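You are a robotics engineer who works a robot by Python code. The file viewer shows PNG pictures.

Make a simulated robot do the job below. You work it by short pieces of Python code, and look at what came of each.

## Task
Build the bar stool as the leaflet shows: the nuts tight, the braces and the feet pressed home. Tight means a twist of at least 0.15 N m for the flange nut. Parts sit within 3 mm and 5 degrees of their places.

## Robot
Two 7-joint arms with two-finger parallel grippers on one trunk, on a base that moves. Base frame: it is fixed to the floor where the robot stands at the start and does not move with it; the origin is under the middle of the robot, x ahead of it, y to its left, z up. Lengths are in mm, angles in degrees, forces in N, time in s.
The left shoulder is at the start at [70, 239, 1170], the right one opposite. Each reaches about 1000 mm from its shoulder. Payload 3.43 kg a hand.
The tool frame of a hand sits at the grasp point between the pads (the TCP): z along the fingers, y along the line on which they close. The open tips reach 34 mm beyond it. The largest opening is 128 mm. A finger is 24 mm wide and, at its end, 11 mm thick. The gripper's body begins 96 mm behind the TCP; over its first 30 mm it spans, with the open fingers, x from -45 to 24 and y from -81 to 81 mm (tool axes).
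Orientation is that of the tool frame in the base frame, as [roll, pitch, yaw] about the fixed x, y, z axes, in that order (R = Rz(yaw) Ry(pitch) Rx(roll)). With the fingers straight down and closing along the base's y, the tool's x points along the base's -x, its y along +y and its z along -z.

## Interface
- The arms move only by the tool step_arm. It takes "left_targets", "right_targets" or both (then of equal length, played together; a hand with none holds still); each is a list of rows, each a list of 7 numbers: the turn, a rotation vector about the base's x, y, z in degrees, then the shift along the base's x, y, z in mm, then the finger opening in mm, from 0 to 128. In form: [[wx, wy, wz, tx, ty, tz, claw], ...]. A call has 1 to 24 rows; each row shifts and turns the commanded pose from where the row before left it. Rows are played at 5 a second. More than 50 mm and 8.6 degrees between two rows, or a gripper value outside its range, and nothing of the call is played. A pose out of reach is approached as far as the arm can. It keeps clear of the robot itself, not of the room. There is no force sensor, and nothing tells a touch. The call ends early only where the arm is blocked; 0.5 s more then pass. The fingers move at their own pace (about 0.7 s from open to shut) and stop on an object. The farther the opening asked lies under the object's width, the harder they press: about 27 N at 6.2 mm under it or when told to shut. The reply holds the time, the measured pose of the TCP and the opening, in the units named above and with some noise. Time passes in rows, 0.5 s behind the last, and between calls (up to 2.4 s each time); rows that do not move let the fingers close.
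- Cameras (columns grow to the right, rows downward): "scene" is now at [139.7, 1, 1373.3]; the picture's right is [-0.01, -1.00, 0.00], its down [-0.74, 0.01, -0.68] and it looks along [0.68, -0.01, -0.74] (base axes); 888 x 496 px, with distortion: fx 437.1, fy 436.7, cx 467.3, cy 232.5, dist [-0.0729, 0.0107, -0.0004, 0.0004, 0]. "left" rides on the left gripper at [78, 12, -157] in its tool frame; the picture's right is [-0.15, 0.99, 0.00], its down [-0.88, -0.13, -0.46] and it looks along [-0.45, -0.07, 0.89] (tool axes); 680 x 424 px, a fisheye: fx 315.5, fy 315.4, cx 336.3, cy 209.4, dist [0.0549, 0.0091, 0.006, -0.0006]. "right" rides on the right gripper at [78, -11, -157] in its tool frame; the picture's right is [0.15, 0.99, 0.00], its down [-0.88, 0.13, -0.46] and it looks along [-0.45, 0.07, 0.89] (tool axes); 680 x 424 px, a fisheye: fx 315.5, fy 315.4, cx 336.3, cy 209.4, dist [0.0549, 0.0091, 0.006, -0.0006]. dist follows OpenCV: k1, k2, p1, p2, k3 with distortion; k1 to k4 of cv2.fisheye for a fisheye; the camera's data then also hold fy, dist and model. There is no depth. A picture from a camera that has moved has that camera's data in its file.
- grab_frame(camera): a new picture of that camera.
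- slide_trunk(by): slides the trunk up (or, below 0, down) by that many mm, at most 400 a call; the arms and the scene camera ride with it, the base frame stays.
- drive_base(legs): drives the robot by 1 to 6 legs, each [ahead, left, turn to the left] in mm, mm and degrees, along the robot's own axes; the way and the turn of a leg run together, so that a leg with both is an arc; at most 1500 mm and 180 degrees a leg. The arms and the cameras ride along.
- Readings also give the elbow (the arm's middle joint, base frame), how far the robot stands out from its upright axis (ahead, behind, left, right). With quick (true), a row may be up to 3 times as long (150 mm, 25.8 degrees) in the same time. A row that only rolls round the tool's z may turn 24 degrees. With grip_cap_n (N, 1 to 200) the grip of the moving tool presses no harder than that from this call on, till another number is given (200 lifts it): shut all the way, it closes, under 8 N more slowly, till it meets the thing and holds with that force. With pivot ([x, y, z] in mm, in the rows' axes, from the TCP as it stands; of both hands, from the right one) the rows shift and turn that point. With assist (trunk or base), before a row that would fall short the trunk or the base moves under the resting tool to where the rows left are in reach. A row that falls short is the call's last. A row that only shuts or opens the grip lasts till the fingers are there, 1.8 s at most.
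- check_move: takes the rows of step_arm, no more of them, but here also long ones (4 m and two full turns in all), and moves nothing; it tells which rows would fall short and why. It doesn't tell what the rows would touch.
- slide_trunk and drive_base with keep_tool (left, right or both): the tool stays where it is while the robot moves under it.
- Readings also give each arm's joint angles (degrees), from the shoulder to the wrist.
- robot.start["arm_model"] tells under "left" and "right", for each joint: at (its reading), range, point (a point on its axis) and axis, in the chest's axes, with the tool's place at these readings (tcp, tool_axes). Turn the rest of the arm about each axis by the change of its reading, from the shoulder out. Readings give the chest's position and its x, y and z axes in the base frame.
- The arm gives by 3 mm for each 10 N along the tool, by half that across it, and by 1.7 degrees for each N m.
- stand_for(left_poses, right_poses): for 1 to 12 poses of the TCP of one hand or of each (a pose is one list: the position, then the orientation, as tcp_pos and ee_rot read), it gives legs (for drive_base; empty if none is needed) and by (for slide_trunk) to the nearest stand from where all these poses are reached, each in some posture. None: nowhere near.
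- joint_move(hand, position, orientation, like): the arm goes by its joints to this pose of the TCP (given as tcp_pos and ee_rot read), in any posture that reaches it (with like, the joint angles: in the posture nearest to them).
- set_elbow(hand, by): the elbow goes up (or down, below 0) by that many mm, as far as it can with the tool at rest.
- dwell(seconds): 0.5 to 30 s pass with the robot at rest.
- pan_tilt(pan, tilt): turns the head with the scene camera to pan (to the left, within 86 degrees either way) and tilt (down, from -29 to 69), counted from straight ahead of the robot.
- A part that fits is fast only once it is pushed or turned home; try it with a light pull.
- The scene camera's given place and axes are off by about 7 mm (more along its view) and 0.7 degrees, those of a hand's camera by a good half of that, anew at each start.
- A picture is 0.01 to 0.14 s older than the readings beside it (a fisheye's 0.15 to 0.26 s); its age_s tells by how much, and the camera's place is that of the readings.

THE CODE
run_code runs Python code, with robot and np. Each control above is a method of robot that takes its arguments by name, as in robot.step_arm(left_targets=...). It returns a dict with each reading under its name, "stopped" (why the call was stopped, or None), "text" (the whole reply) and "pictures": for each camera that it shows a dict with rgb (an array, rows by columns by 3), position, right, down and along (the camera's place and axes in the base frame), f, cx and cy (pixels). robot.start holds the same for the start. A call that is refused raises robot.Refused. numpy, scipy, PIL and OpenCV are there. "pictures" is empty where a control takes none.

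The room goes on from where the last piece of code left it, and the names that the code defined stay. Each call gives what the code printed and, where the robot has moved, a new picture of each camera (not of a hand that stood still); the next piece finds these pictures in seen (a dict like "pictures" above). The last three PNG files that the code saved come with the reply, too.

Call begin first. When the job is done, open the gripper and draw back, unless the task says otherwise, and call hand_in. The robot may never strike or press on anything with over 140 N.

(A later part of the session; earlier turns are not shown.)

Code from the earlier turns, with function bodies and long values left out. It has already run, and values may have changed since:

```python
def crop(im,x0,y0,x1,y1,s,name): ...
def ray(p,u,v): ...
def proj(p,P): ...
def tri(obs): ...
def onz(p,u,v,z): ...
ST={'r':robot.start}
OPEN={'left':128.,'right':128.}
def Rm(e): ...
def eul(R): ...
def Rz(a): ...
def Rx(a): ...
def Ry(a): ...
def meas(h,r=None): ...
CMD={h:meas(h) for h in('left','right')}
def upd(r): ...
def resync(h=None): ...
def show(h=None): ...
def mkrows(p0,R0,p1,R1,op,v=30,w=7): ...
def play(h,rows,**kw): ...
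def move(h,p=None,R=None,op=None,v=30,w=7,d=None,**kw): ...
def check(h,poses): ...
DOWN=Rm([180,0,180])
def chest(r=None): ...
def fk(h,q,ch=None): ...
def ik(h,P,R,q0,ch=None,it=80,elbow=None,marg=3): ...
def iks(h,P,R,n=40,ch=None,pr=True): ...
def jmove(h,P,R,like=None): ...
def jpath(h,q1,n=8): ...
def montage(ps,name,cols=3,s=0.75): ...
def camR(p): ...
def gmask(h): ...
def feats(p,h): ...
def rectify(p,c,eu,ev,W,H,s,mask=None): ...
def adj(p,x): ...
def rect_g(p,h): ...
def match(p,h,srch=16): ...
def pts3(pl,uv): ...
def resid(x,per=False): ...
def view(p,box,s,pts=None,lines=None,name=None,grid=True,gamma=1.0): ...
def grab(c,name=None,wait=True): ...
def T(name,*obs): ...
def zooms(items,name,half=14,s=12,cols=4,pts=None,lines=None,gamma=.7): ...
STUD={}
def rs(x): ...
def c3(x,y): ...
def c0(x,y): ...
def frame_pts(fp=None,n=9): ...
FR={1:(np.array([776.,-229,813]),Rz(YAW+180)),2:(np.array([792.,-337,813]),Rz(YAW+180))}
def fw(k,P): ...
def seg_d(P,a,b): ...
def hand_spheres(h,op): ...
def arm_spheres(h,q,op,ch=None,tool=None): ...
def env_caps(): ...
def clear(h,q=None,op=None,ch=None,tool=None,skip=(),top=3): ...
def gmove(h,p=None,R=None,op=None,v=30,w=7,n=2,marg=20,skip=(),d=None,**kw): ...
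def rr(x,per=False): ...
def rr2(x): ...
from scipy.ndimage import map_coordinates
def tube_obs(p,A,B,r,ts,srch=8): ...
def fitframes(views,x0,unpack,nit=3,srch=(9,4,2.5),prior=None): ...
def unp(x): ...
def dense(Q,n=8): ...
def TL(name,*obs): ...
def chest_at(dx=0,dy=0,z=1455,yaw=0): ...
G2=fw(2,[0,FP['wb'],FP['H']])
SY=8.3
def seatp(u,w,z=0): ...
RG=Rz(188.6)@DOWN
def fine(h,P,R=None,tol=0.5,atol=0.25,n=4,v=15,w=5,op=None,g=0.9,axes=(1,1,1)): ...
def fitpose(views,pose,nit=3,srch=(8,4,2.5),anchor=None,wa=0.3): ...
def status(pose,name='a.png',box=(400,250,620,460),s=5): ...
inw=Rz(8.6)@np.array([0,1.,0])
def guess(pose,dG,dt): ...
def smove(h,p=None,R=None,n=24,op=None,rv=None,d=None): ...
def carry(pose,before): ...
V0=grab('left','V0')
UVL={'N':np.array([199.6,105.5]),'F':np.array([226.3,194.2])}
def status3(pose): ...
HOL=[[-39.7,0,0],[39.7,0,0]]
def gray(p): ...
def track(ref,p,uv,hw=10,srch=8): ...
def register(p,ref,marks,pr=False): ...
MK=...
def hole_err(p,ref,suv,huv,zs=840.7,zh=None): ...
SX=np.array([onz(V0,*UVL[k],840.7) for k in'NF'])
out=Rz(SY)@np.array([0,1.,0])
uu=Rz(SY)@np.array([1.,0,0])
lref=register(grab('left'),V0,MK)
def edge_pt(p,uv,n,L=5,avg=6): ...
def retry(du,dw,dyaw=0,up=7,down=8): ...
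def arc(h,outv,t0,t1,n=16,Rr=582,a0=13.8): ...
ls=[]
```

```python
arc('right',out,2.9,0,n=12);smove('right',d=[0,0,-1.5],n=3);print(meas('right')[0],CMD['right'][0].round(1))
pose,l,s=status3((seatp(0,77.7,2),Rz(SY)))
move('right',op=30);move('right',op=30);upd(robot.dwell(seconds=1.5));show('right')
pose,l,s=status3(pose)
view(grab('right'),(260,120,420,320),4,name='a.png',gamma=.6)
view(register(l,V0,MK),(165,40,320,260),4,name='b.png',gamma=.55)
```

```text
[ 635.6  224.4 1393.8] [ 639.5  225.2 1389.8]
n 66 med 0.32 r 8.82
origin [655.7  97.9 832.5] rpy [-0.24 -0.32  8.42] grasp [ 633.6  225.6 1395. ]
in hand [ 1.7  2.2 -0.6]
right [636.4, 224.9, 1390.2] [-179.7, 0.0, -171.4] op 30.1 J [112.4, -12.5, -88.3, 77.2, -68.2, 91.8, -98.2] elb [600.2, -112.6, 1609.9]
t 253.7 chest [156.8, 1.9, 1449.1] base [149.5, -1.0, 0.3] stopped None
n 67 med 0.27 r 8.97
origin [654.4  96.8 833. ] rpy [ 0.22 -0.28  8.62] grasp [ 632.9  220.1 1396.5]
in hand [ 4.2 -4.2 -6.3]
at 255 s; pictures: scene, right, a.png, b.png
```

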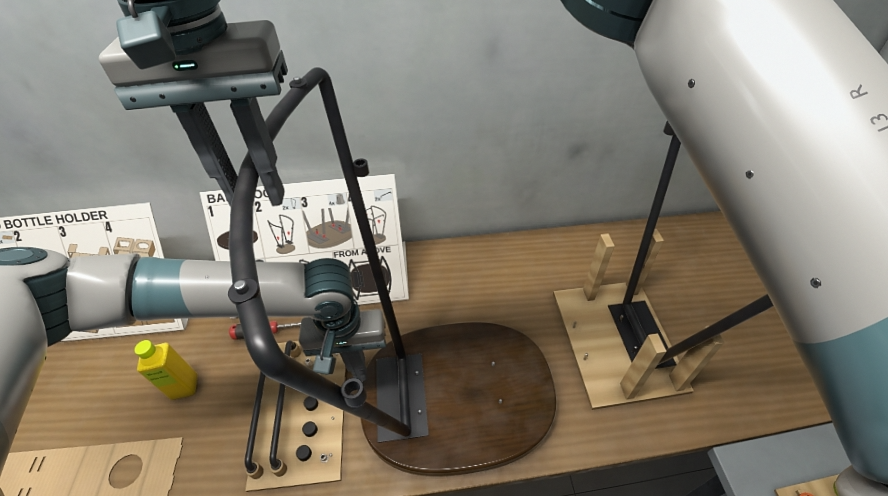

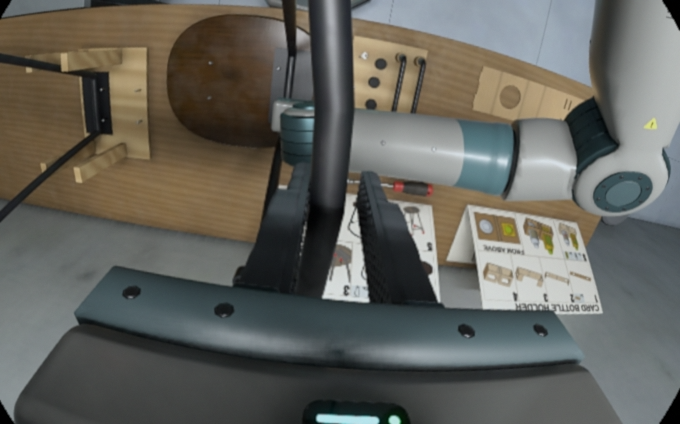

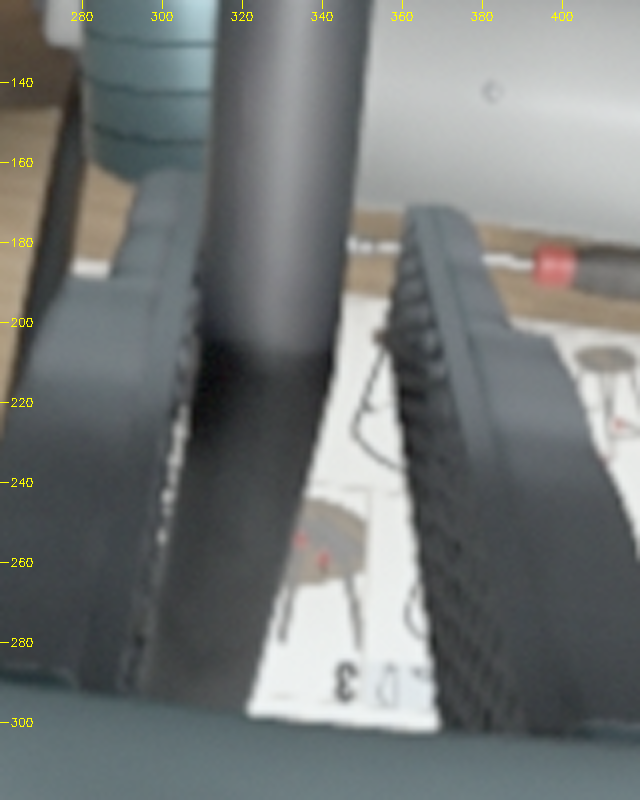

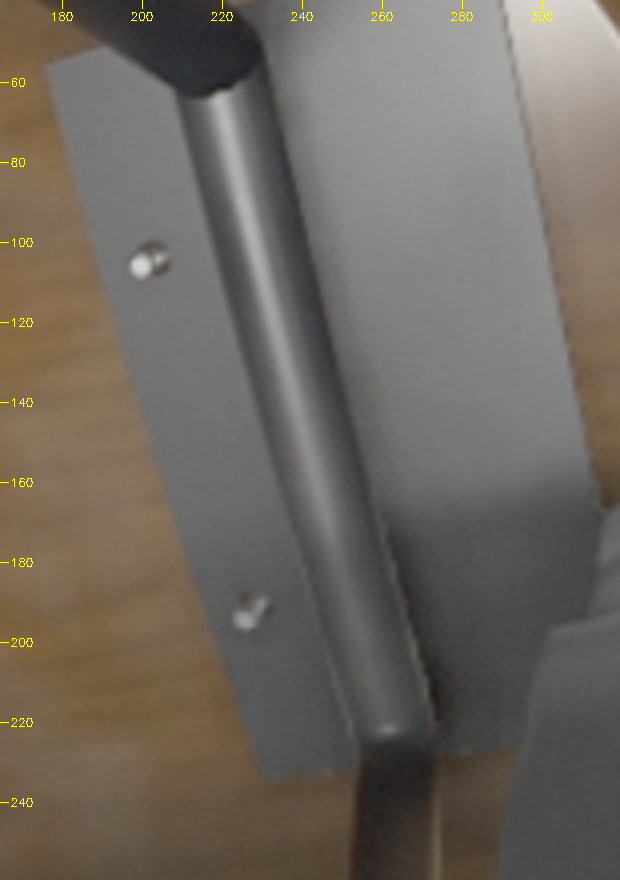

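```python
move('right',op=60);move('right',op=60);upd(robot.dwell(seconds=1.5))
pose,l,s=status3(pose)
FR[1]=pose
if abs(eul(pose[1])[0])<0.8:
    r=move('right',d=[0,0,100],v=15);show('right')
    pose=fitpose([grab('right'),grab('scene'),grab('left')],pose);FR[1]=pose
```

```text
n 66 med 0.19 r 9.12
origin [654.1  96.6 833.3] rpy [ 0.2  -0.26  8.64] grasp [ 632.8  220.1 1396.8]
in hand [ 3.8 -3.8 -6.7]
right [636.4, 224.8, 1491.8] [-179.7, 0.0, -171.3] op 60.0 J [119.6, -14.1, -82.4, 66.7, -63.6, 100.9, -103.3] elb [575.7, -103.7, 1655.6]
t 259.5 chest [156.6, 2.1, 1449.1] base [149.5, -1.0, 0.3] stopped None
n 77 med 0.33 r 8.77
origin [655.3  98.5 833.4] rpy [ 0.42 -0.43  8.58] grasp [ 632.7  219.6 1397.3]
at 261 s; pictures: scene, right
```

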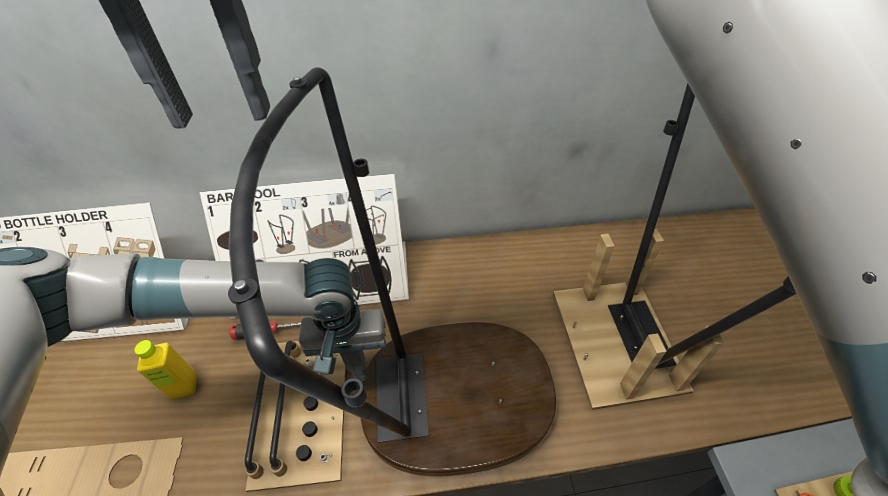

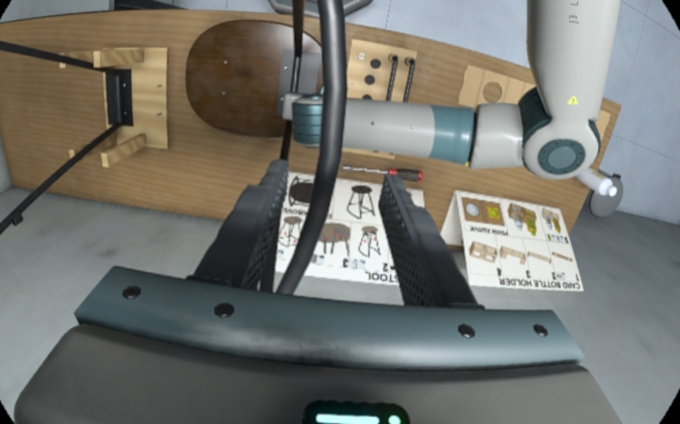

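```python
Rv=Rz(SY)@Rx(-20)@DOWN
P=seatp(35,165,85)
q,e=ik('left',P,Rv,ST['r']['left_joint angles']);print(Rv[:,2],q.round(),e,clear('left',q,0,tool=(P,Rv)))
r=gmove('left',P,Rv,n=2,marg=25,v=10,w=4);show('left');print(clear('left'))
V1=grab('left','V1')
RG2=Rz(8.6)@DOWN
for nm,P,R in[('G2',G2,RG2),('G2up',G2+[-20,130,170],RG2),('G2up',G2+[-20,130,230],RG2),('G2 far',G2,RG),('G2up far',G2+[-20,130,230],RG),('G2up far',G2+[-5,50,120],RG)]:
    q,e=ik('right',P,R,[125,40,-110,80,-65,95,-130 if R[0,0]<0 else 30]);print(nm,q.round(),round(e,3))
view(V1,(60,40,340,300),4,name='a.png',pts=np.array(list(STUD.values())),gamma=.7)
```

```text
[ 0.04937273 -0.33843775 -0.93969262] [ 60.  45. -98. 101.  71. -48.  66.] 2.0873514547289e-05 [(34, ('body', 'frame1')), (42, ('finger', 'frame1')), (83, ('flange', 'frame1'))]
left [674.5, 188.2, 917.3] [-159.9, 0.0, -171.7] op 0.0 J [59.4, 45.9, -96.6, 102.5, 69.2, -49.2, 67.5] elb [495.8, 524.7, 1285.1]
t 263.6 chest [156.6, 3.6, 1450.2] base [149.5, -1.0, 0.3] stopped None
[(37, ('body', 'frame1')), (44, ('finger', 'frame1')), (85, ('flange', 'frame1'))]
G2 [ 113.   53. -104.   73.  -78.   99. -169.] 0.0
G2up [ 129.   39. -107.   69.  -65.  108. -158.] 0.0
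G2up [ 134.   33. -112.   59.  -61.  112. -164.] 0.0
G2 far [ 119.   51. -114.   73.  -73.   94.   10.] 0.0
G2up far [ 134.   33. -112.   59.  -61.  112.   16.] 0.0
G2up far [ 127.   44. -112.   67.  -68.  104.   12.] 0.0
at 264 s; pictures: scene, left, a.png
```

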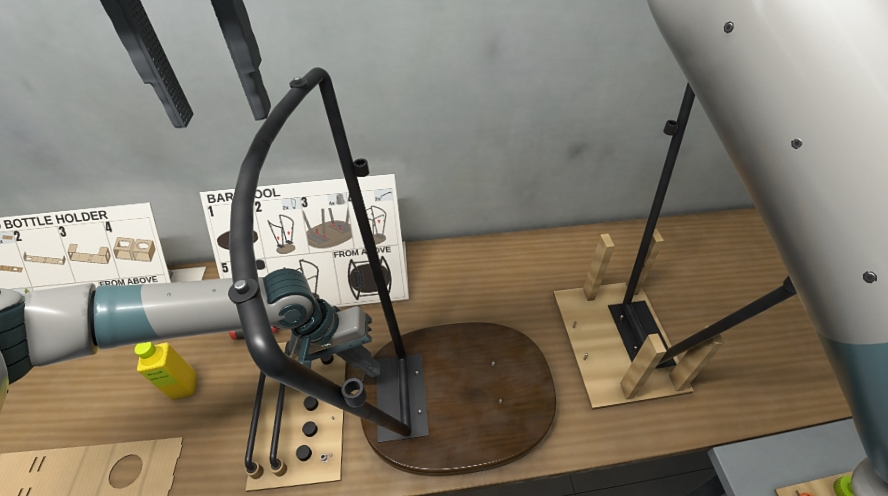

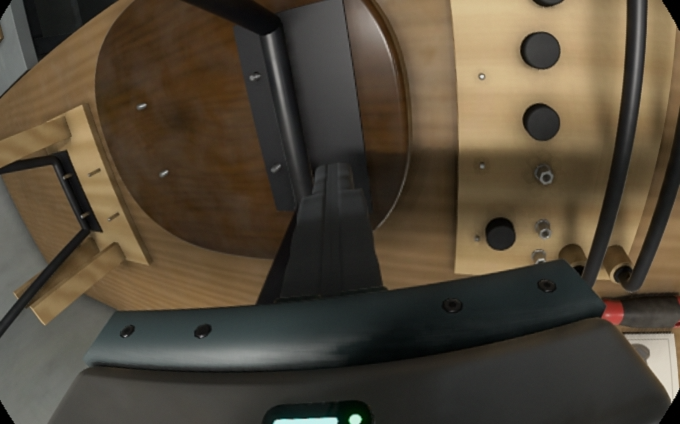

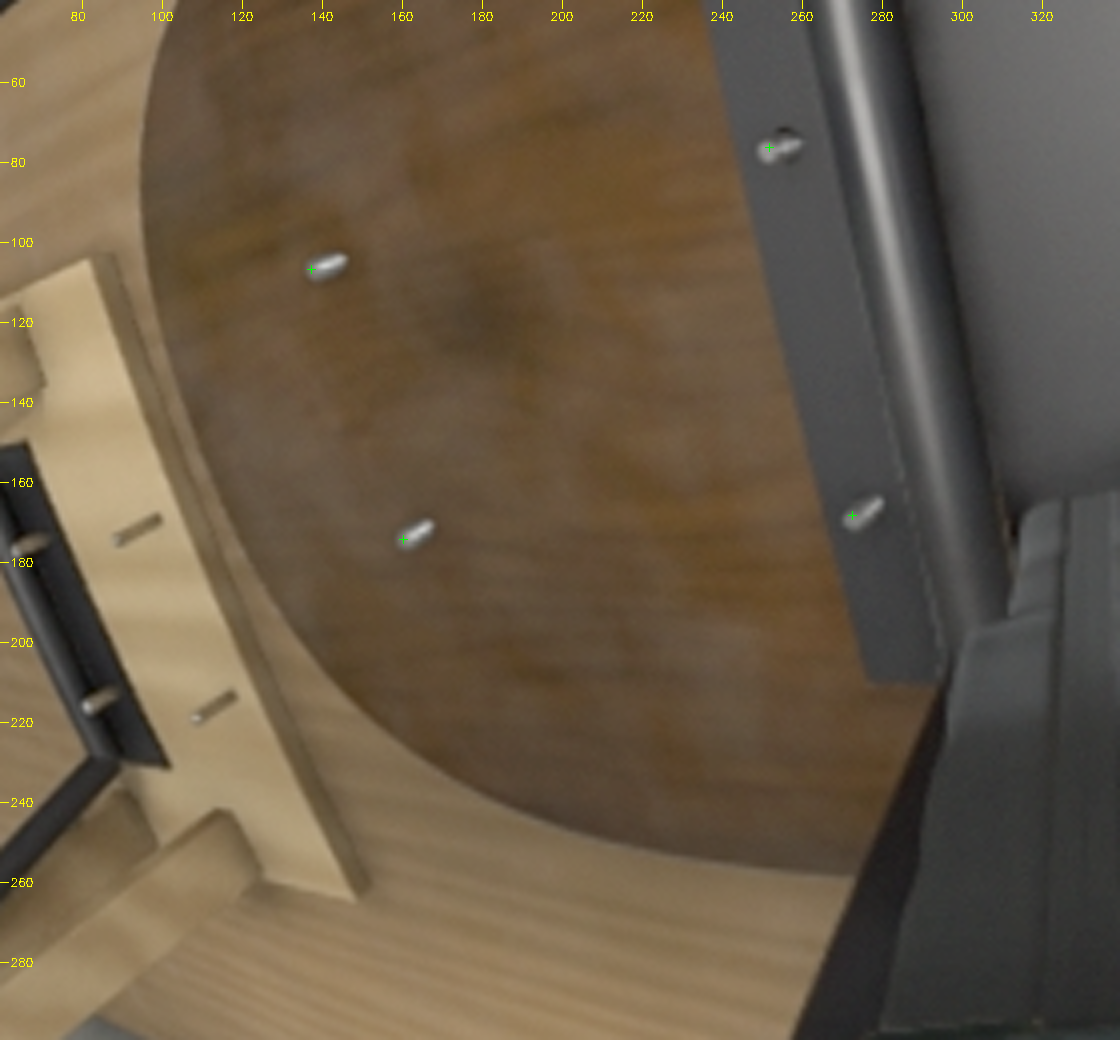

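```python
RG2=Rz(8.6)@Ry(-15)@Rz(180)@DOWN
zt=RG2[:,2]
r=gmove('right',[690,-60,1510],Rz(-80)@DOWN,n=4,marg=35);show('right')
r=r and gmove('right',[740,-300,1500],Rz(-150)@DOWN,n=4,marg=35);show('right')
r=r and gmove('right',G2-zt*90,RG2,n=3,marg=35);show('right');print(clear('right'))
upd(robot.pan_tilt(pan=-28,tilt=38))
p=grab('right');s=grab('scene')
pose=fitpose([p,s],FR[2])
view(p,(0,0,680,424),1.6,lines=[dense(fw(FR[2],frame_pts())),(dense(fw(pose,frame_pts())),1)],name='a.png',grid=False)
```

```text
right [685.8, -60.5, 1511.4] [-179.9, 0.0, 100.1] op 60.0 J [128.3, 22.1, -98.1, 94.2, -54.4, 94.4, -29.0] elb [547.6, -368.1, 1704.3]
t 270.7 chest [158.4, 0.2, 1454.4] base [149.5, -1.0, 0.3] stopped None
right [736.1, -302.7, 1501.8] [-180.0, 0.3, 30.2] op 60.0 J [135.4, 42.8, -115.7, 90.8, -58.2, 97.2, 12.7] elb [466.3, -510.0, 1684.0]
t 274.9 chest [157.0, 1.0, 1453.5] base [149.5, -1.0, 0.3] stopped None
right [788.9, -483.6, 1465.4] [179.9, -15.1, 8.5] op 60.0 J [135.2, 58.9, -120.0, 85.6, -72.8, 86.9, 14.2] elb [407.8, -592.6, 1615.9]
t 278.9 chest [158.0, -0.7, 1454.7] base [149.5, -1.0, 0.3] stopped None
[(53, ('finger', 'frame2'))]
n 66 med 0.4 r 8.69
origin [ 799.8 -356.4  810.9] rpy [   0.51    0.36 -171.23] grasp [ 814.9 -477.7 1375. ]
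at 281 s; pictures: scene, right, a.png
```

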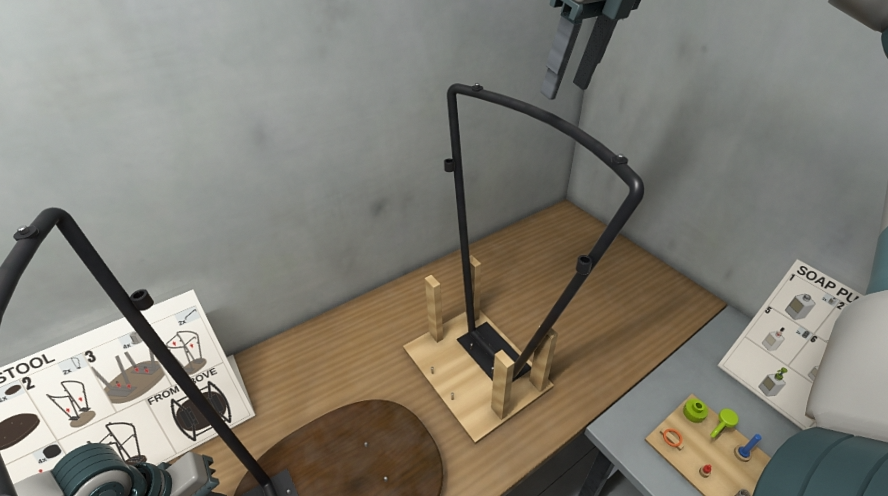

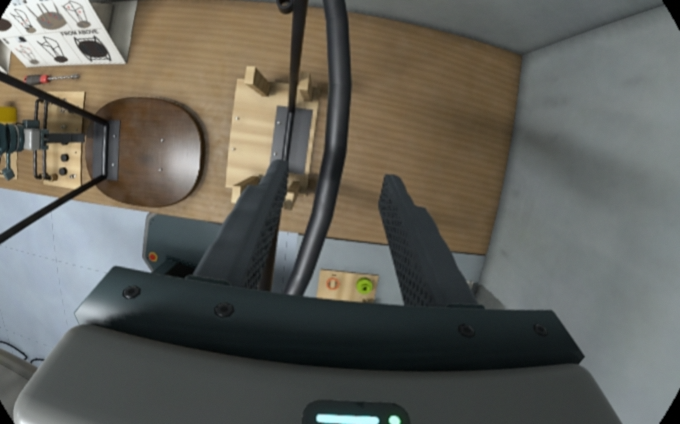

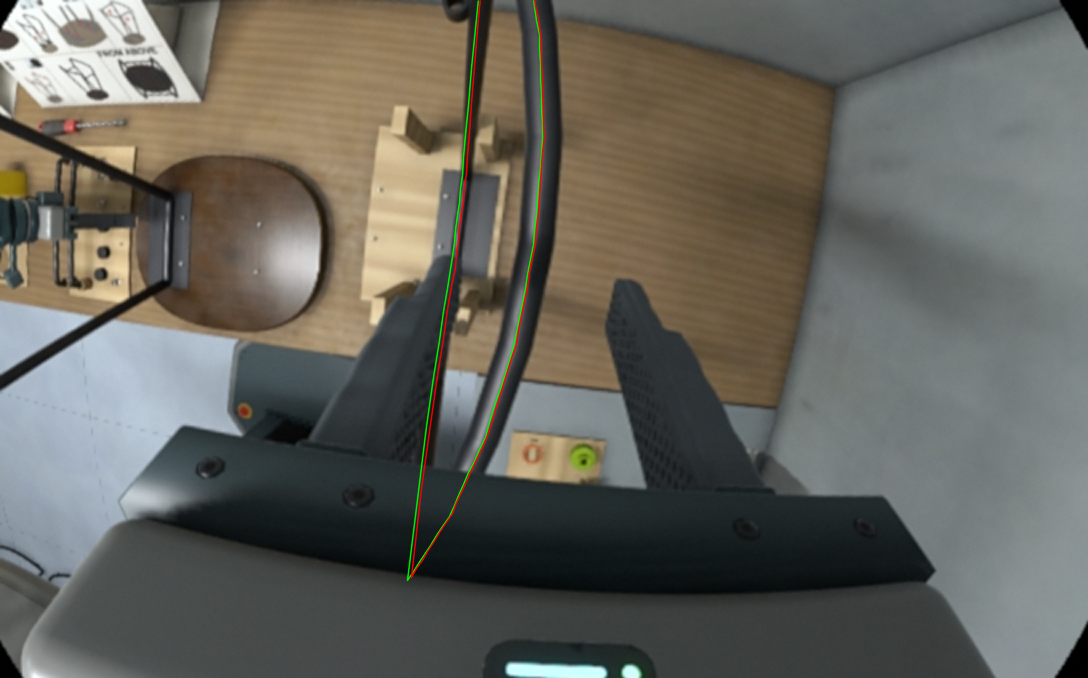

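```python
Gt=G2+[0.5,-0.5,0]+zt*7
print(fine('right',Gt-zt*45,RG2));print(fine('right',Gt,RG2,op=36))
move('right',op=0);move('right',op=0);show('right')
pose=FR.pop(2)
r=move('right',d=[0,0,34],v=4);print(meas('right')[0])
pose=status(guess(pose,[0,0,32],1.4),'a.png',(400,230,600,450),3)
for i in range(2):
    d=inw*40+[0,0,12]
    r=smove('right',d=d,n=16);print(meas('right')[0])
    pose=status(guess(pose,d,5.3),'bc'[i]+'.png',(400,230,600,450),3)
```

```text
(array([ 0.7,  0.6, -2.3]), array([-0.19, -0.03, -0.05]))
(array([-0.3, -1. , -0.9]), array([-0.29, -0.04, -0.08]))
right [815.8, -478.6, 1368.3] [179.8, -15.0, 8.5] op 19.2 J [126.8, 59.0, -123.0, 87.7, -76.3, 75.9, 15.6] elb [432.0, -592.2, 1587.6]
t 289.1 chest [157.5, -1.9, 1455.4] base [149.5, -1.0, 0.3] stopped None
[ 818.4 -476.  1403.7]
n 68 med 0.42 r 8.66
origin [ 801.1 -363.5  843.8] rpy [   1.43    0.33 -171.22] grasp [ 815.1 -475.8 1409.8]
in hand [-1.6 -0.9 -6.8]
[ 810.6 -438.5 1415.4]
n 62 med 0.38 r 8.72
origin [ 803.  -376.7  847.1] rpy [   6.74    0.39 -171.18] grasp [ 808.4 -436.8 1421.1]
in hand [-0.4 -1.9 -5.9]
[ 802.9 -398.2 1429.3]
n 53 med 0.2 r 8.77
origin [ 799.6 -382.2  856.5] rpy [  11.27    0.   -171.02] grasp [ 801.8 -396.8 1433.5]
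in hand [ 0.2 -2.  -4.7]
at 301 s; pictures: scene, right, a.png, b.png, c.png
```

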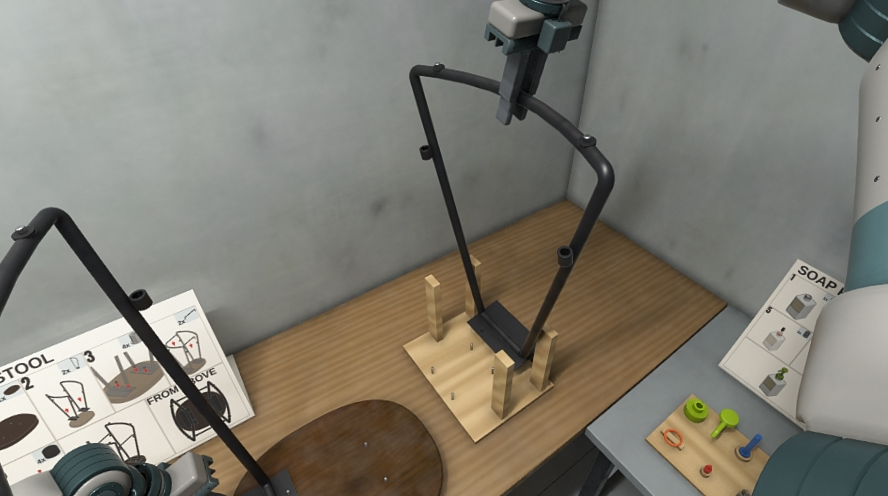

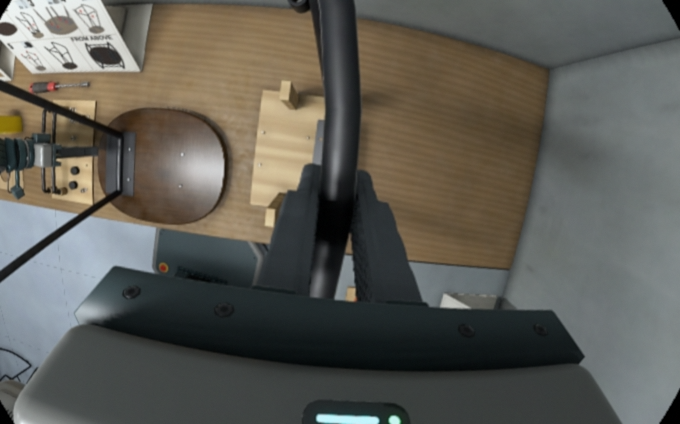

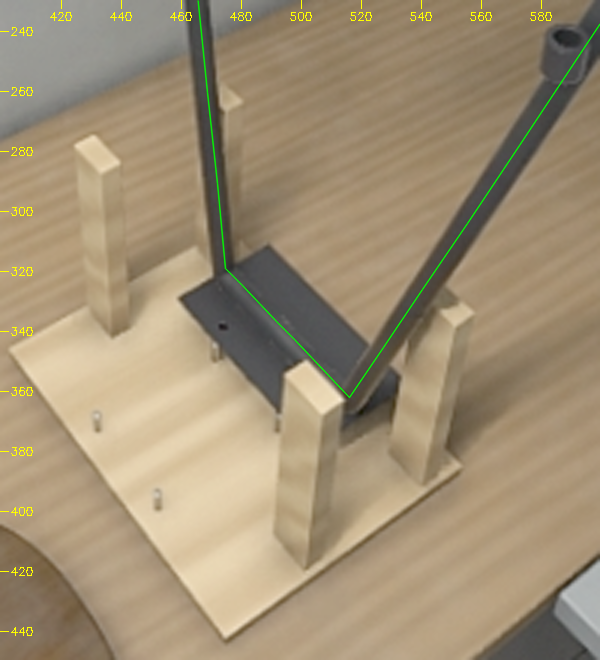

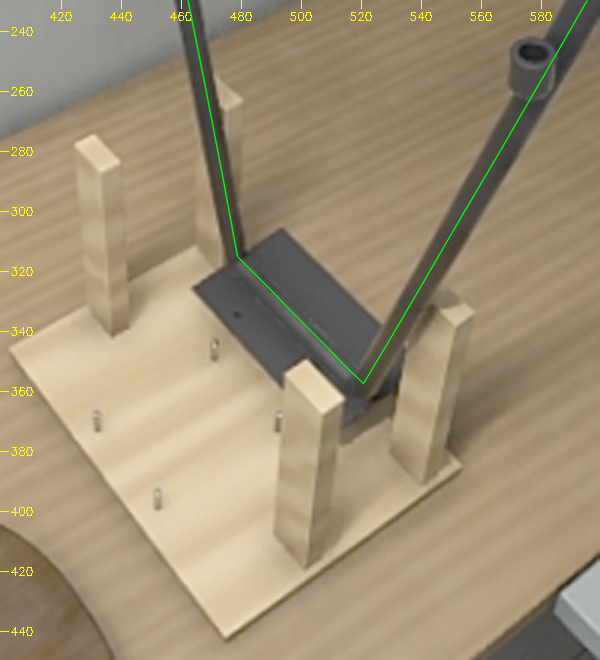

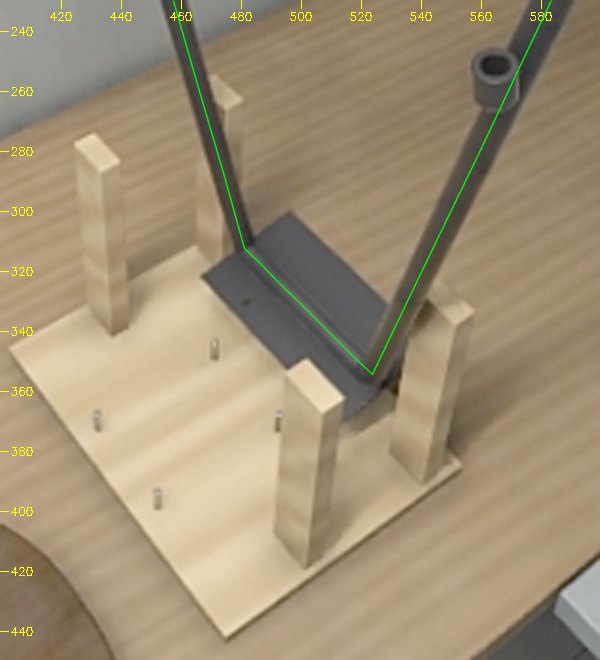

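```python
d=inw*50+[0,0,10];smove('right',d=d,n=16);pose=status(guess(pose,d,0.7),'a.png',(380,200,600,450),3)
check('right',[(CMD['right'][0]+[0,0,165],RG2),(seatp(0,-77.7,0)+[0,0,770],RG2),(seatp(0,-77.7,0)+[0,0,590],RG2)])
d=np.array([0,0,165.]);r=smove('right',d=d,n=24);show('right')
upd(robot.pan_tilt(pan=-24,tilt=30))
pose=status(guess(pose,d,0.3),'b.png',(380,100,650,496),2.5)
```

```text
n 49 med 0.13 r 8.73
origin [ 792.9 -336.9  866. ] rpy [ 1.1550e+01  3.0000e-02 -1.7111e+02] grasp [ 794.4 -348.7 1443.1]
in hand [-0.6 -1.8 -5.4]
every row is in reach
right [798.2, -348.5, 1602.8] [179.6, -15.0, 8.6] op 19.2 J [140.7, 41.6, -115.3, 76.8, -63.4, 94.8, 22.6] elb [451.3, -501.4, 1708.7]
t 311.1 chest [159.2, -0.2, 1453.9] base [149.5, -1.0, 0.3] stopped None
n 48 med 0.14 r 8.82
origin [ 798.4 -344.5 1030.5] rpy [  12.45    0.37 -171.13] grasp [ 795.2 -347.9 1607.7]
in hand [-0.5 -1.5 -4.7]
at 313 s; pictures: scene, right, a.png, b.png
```

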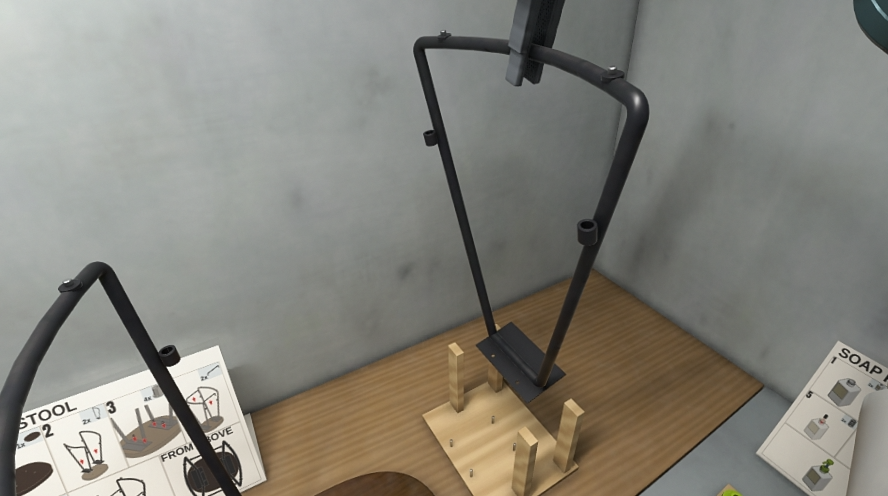

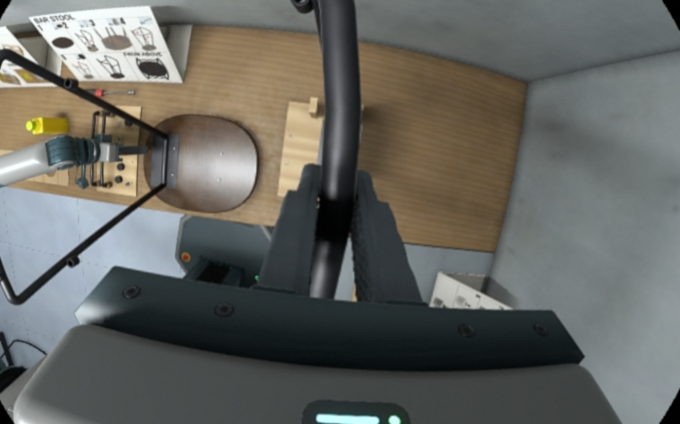

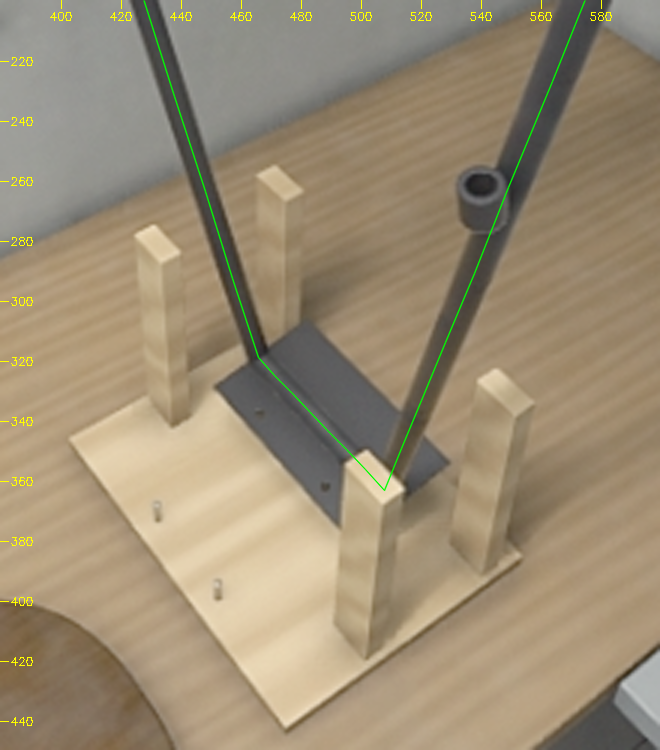

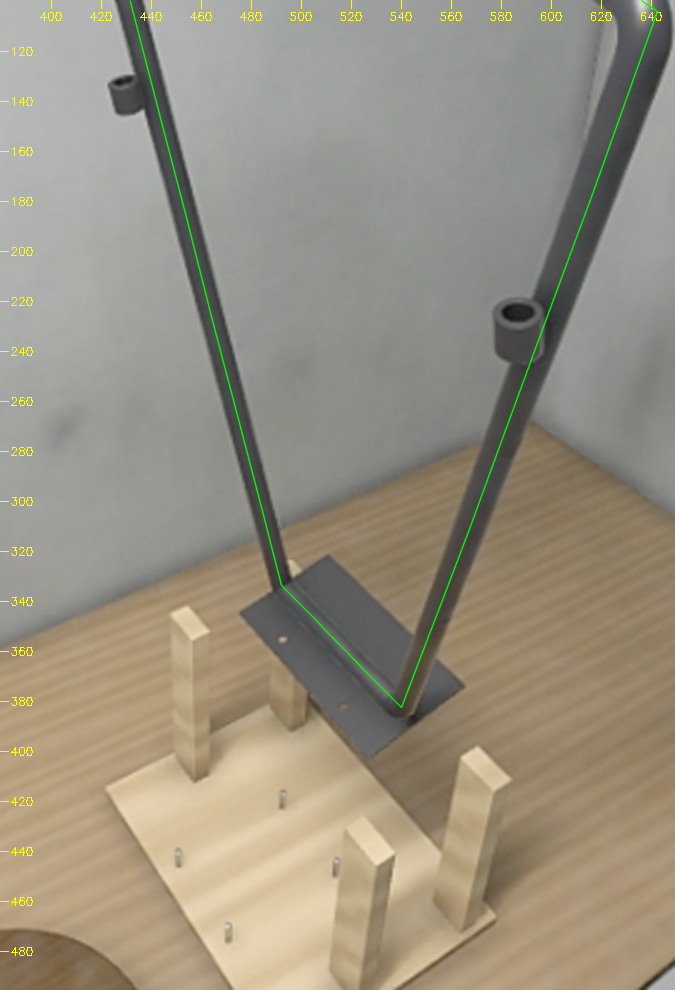

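```python
V1=grab('left','V1');s1=grab('scene')
b=meas('right');o_=seatp(0,-77.7,0)
d=np.array([o_[0]+40,o_[1]-50,pose[0][2]])-pose[0];smove('right',d=d,n=24);pose=carry(pose,b)
upd(robot.pan_tilt(pan=-5,tilt=45));s1=grab('scene')
b=meas('right');d=np.array([o_[0],o_[1],866])-pose[0];smove('right',d=d,R=Rz(-0.3)@CMD['right'][1],n=24);pose=carry(pose,b);show('right')
upd(robot.dwell(seconds=1.5))
pose,l,s=status3(pose)
MK1=[(540,50,819),(541,121,819),(500,234,819),(544,175,815),(481,76,809),(456,273,806),(255,76,836),(276,168,836),(95,172,822),(149,264,812)]
lr=register(l,V1,MK1,True)
zooms([(V1,(141,106)),(V1,(163,173))]+[(lr,q) for q in fw(pose,HOL)[::-1]],'a.png',half=12,s=16,gamma=.55)
```

```text
right [674.6, -60.6, 1439.0] [179.8, -14.8, 8.4] op 19.2 J [138.9, 23.1, -115.2, 114.8, -64.3, 67.4, 72.1] elb [501.5, -377.8, 1751.1]
t 327.1 chest [158.0, 0.5, 1454.6] base [149.5, -1.0, 0.3] stopped None
n 50 med 0.13 r 9.22
origin [672.  -60.1 860.2] rpy [ 1.2920e+01  1.3000e-01 -1.7201e+02] grasp [ 670.4  -58.4 1437.4]
in hand [-5.9 -1.7  2.2]
reg 9 [-0.02 -0.   -0.02  0.    0.49  0.31] 0.71
at 329 s; pictures: scene, right, a.png
```

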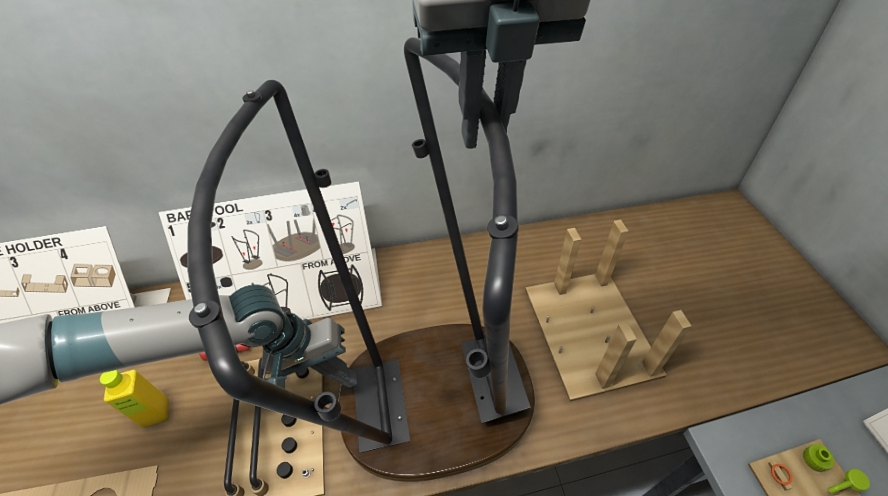

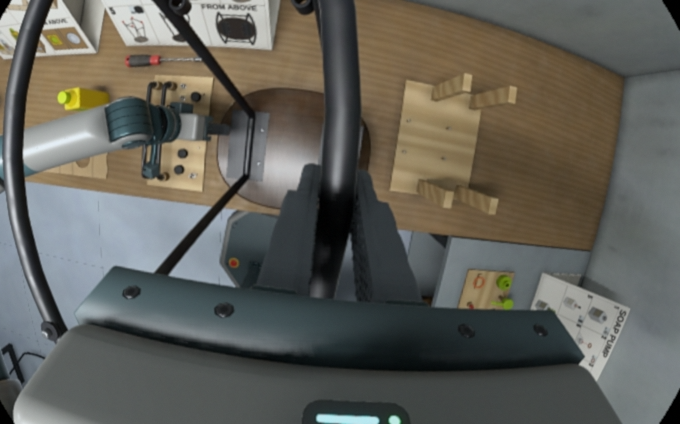

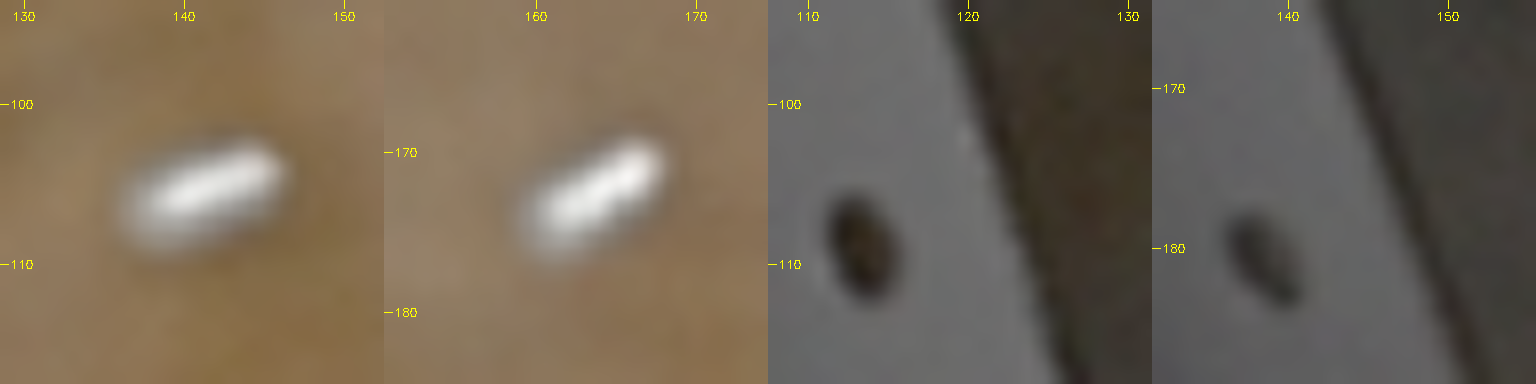

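```python
UVR={'N':np.array([137.6,106.9]),'F':np.array([160.4,174.4])}
print(hole_err(lr,V1,UVR,{'N':(113.5,108.9),'F':(138.6,180.8)}))
print(hole_err(lr,V1,UVR,{'N':(113.5,108.9),'F':(138.6,180.8)},zh=866))
MKS=[(399,417,836),(396,378,836),(547,320,822),(561,350,822),(289,445,819),(286,470,819),(591,310,822),(571,399,812)]
sr=register(s,s1,MKS,True)
zooms([(s1,STUD['RN']),(s1,STUD['RF']),(sr,fw(pose,HOL)[1]+[2,2,6])],'a.png',half=12,s=16,gamma=.55,pts=np.array([STUD['RN'],STUD['RF']]))
```

```text
L 78.75 z from scale 870.9 stud-hole (u,w): N [ 5.92 -2.51] F [ 5.91 -1.45]
(array([  5.91593168,  -1.98256539, -30.23125786]), np.float64(0.7681118286140167))
L 78.75 z from scale 870.9 stud-hole (u,w): N [5.96 5.58] F [3.85 6.64]
(array([  4.90685376,   6.11199704, -25.3       ]), np.float64(0.7734547675384877))
reg 6 [ 0.02 -0.01 -0.03 -0.01  0.13 -0.3 ] 0.21
at 329 s; pictures: a.png
```

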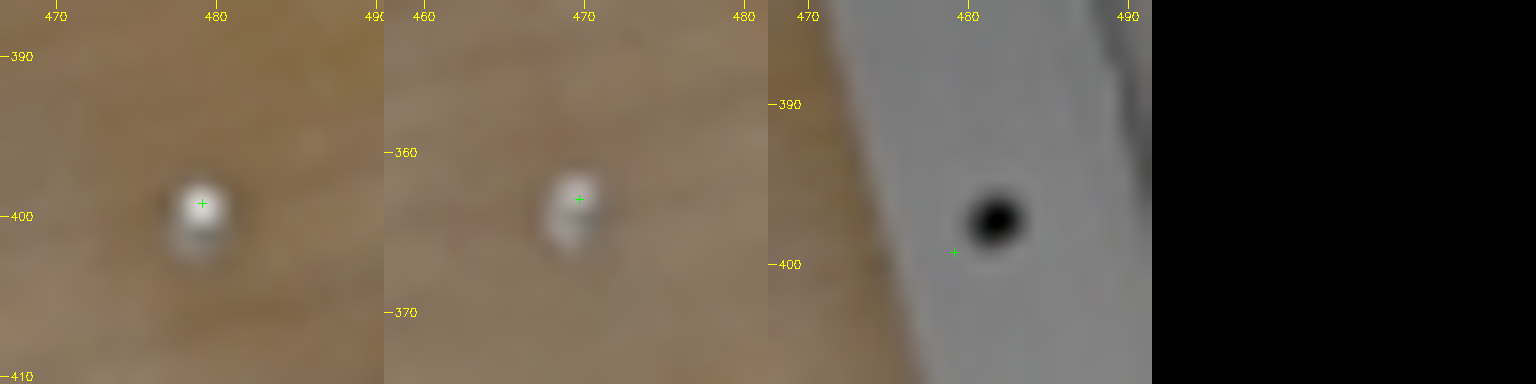

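```python
SN=T('stud',(V1,*UVR['N']),(s1,479,399.2))
HN=T('hole',(lr,113.5,108.9),(sr,481.7,397.3))
dlt=SN-HN;print((Rz(-SY)@dlt).round(2))
e,a=hole_err(lr,V1,UVR,{'N':(113.5,108.9),'F':(138.6,180.8)},zs=SN[2],zh=HN[2])
b=meas('right')
smove('right',d=Rz(SY)@np.array([e[0],e[1],0])+[0,0,dlt[2]+8],R=Rz(0.7)@CMD['right'][1],n=14);show('right')
upd(robot.dwell(seconds=1.5))
SXR=np.array([onz(V1,*UVR[k],SN[2]) for k in'NF']);SXS=np.array([onz(s1,479,399.2,SN[2]),onz(s1,469.5,362.6,SN[2])])
def look2(name='a.png'):
    lr=register(grab('left'),V1,MK1);sr=register(grab('scene',wait=False),s1,MKS)
    ims=[view(lr,(int(u)-12,int(v)-10,int(u)+10,int(v)+12),16,SXR,gamma=.55) for u,v in UVR.values()]+[view(sr,(468,388,490,410),16,SXS,gamma=.55),view(sr,(459,352,481,374),16,SXS,gamma=.55)]
    montage(ims,name,4,1);return lr,sr
lr,sr=look2()
```

```text
stud [638.4 -62.5 840.8] [[0.0, -0.2], [0.0, -0.1]]
hole [631.9 -66.3 867.2] [[0.2, -1.3], [0.0, -0.7]]
[  6.94   2.86 -26.32]
L 78.69 z from scale 871.1 stud-hole (u,w): N [5.95 3.87] F [4.28 4.93]
right [678.1, -53.4, 1420.3] [179.6, -14.8, 9.4] op 19.2 J [137.1, 22.1, -115.8, 115.5, -66.5, 65.6, 73.0] elb [512.5, -374.9, 1744.7]
t 332.1 chest [158.0, 0.4, 1454.7] base [149.5, -1.0, 0.3] stopped None
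at 334 s; pictures: scene, right, a.png
```

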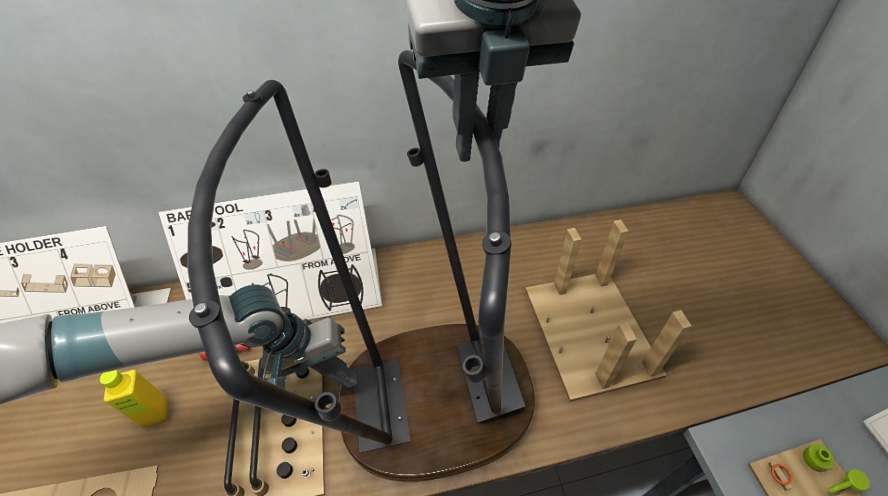

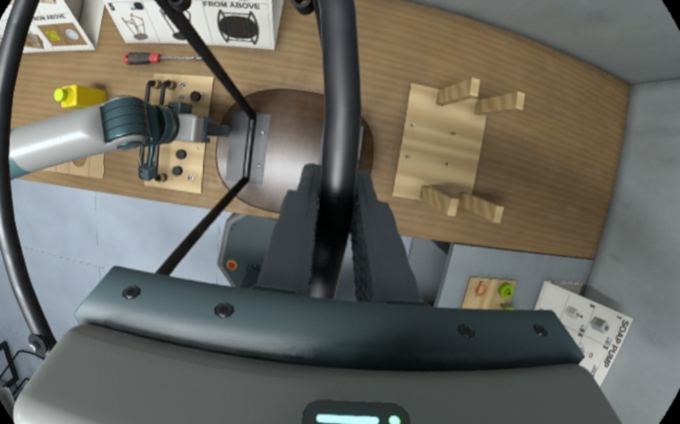

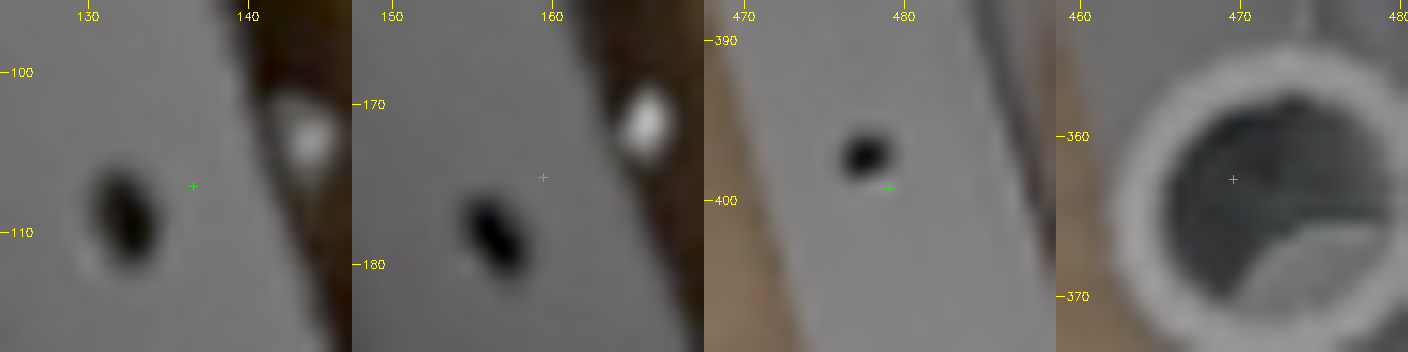

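```python
HN=T('hole',(lr,132.3,109.2),(sr,477.6,397.3))
dlt=SN-HN;print((Rz(-SY)@dlt).round(2))
e,a=hole_err(lr,V1,UVR,{'N':(132.3,109.2),'F':(156.4,178.3)},zs=SN[2],zh=HN[2]);print(e,a)
smove('right',d=Rz(SY)@np.array([e[0],e[1],0])+[0,0,dlt[2]+4.5],n=8);show('right')
upd(robot.dwell(seconds=1.5))
lr,sr=look2()
```

```text
hole [638.8 -59.4 849.1] [[-0.0, 0.1], [0.0, 0.1]]
[-0.82 -2.98 -8.3 ]
L 78.69 z from scale 850.2 stud-hole (u,w): N [-0.54 -3.24] F [-0.93 -3.75]
[-0.73824871 -3.49227977 -8.29504437] -0.368933747476955
right [680.2, -57.8, 1416.9] [179.7, -14.9, 9.3] op 19.2 J [137.0, 22.6, -116.0, 115.9, -66.9, 65.4, 73.0] elb [511.2, -374.9, 1741.2]
t 335.8 chest [158.0, 0.4, 1454.7] base [149.5, -1.0, 0.3] stopped None
at 338 s; pictures: scene, right, a.png
```

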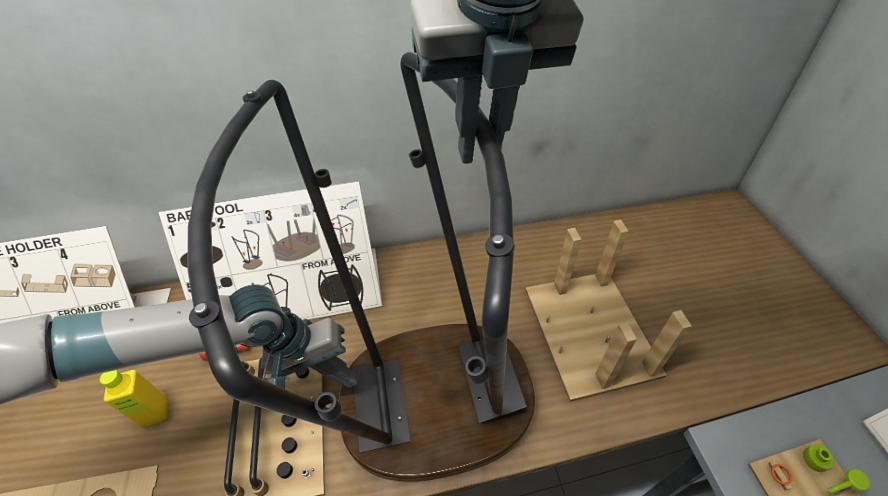

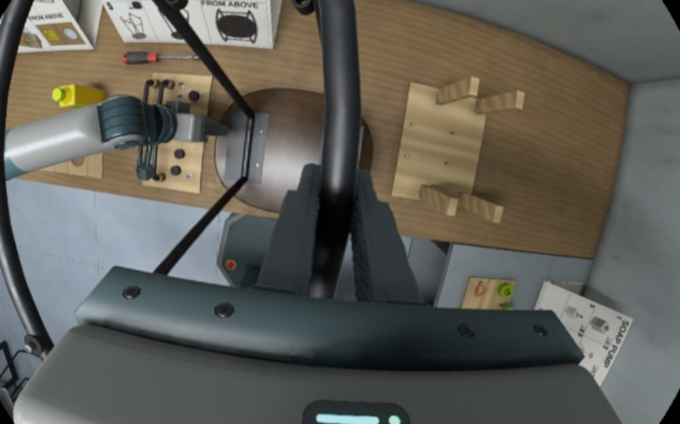

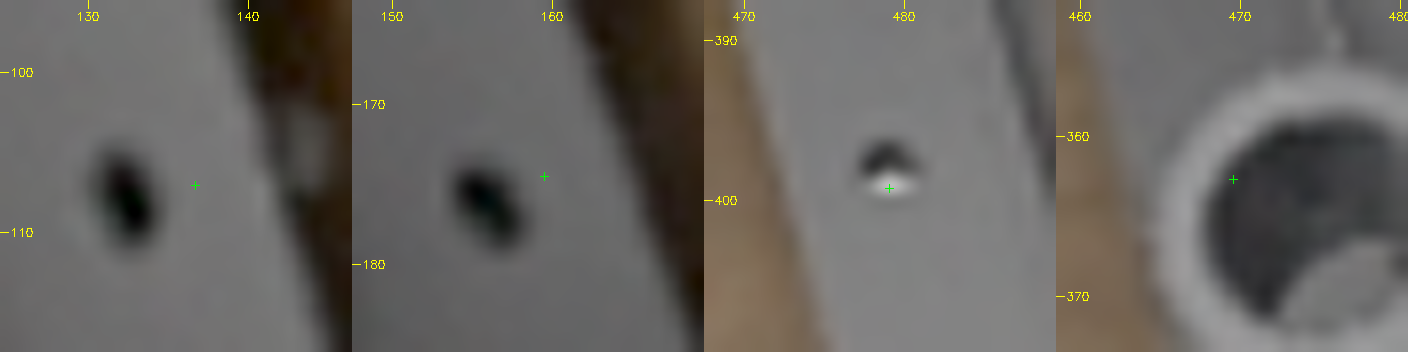

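```python
HN=T('hole',(lr,132.4,108.1),(sr,479.1,398.1))
dlt=SN-HN;print((Rz(-SY)@dlt).round(2))
e,a=hole_err(lr,V1,UVR,{'N':(132.4,108.1),'F':(156.0,176.2)},zs=SN[2],zh=HN[2]);print(e,a)
smove('right',d=Rz(SY)@np.array([e[0],e[1],0])*0.6+[0,0,-9],n=12);show('right');print(CMD['right'][0])
lr,sr=look2()
```

```text
hole [638.1 -62.3 846.8] [[0.0, -0.0], [0.0, -0.0]]
[ 0.28 -0.22 -5.97]
L 78.69 z from scale 846.5 stud-hole (u,w): N [ 0.44 -0.37] F [ 0.56 -0.85]
[ 0.50367967 -0.60840362 -5.96672177] -0.35049870347238865
right [679.5, -56.9, 1415.1] [179.7, -14.9, 9.3] op 19.2 J [136.6, 22.5, -116.1, 115.9, -67.3, 65.2, 73.1] elb [511.8, -373.7, 1738.4]
t 340.5 chest [156.6, 1.1, 1454.1] base [149.5, -1.0, 0.3] stopped None
[ 683.66306131  -57.1957993  1406.32429075]
at 341 s; pictures: scene, a.png
```

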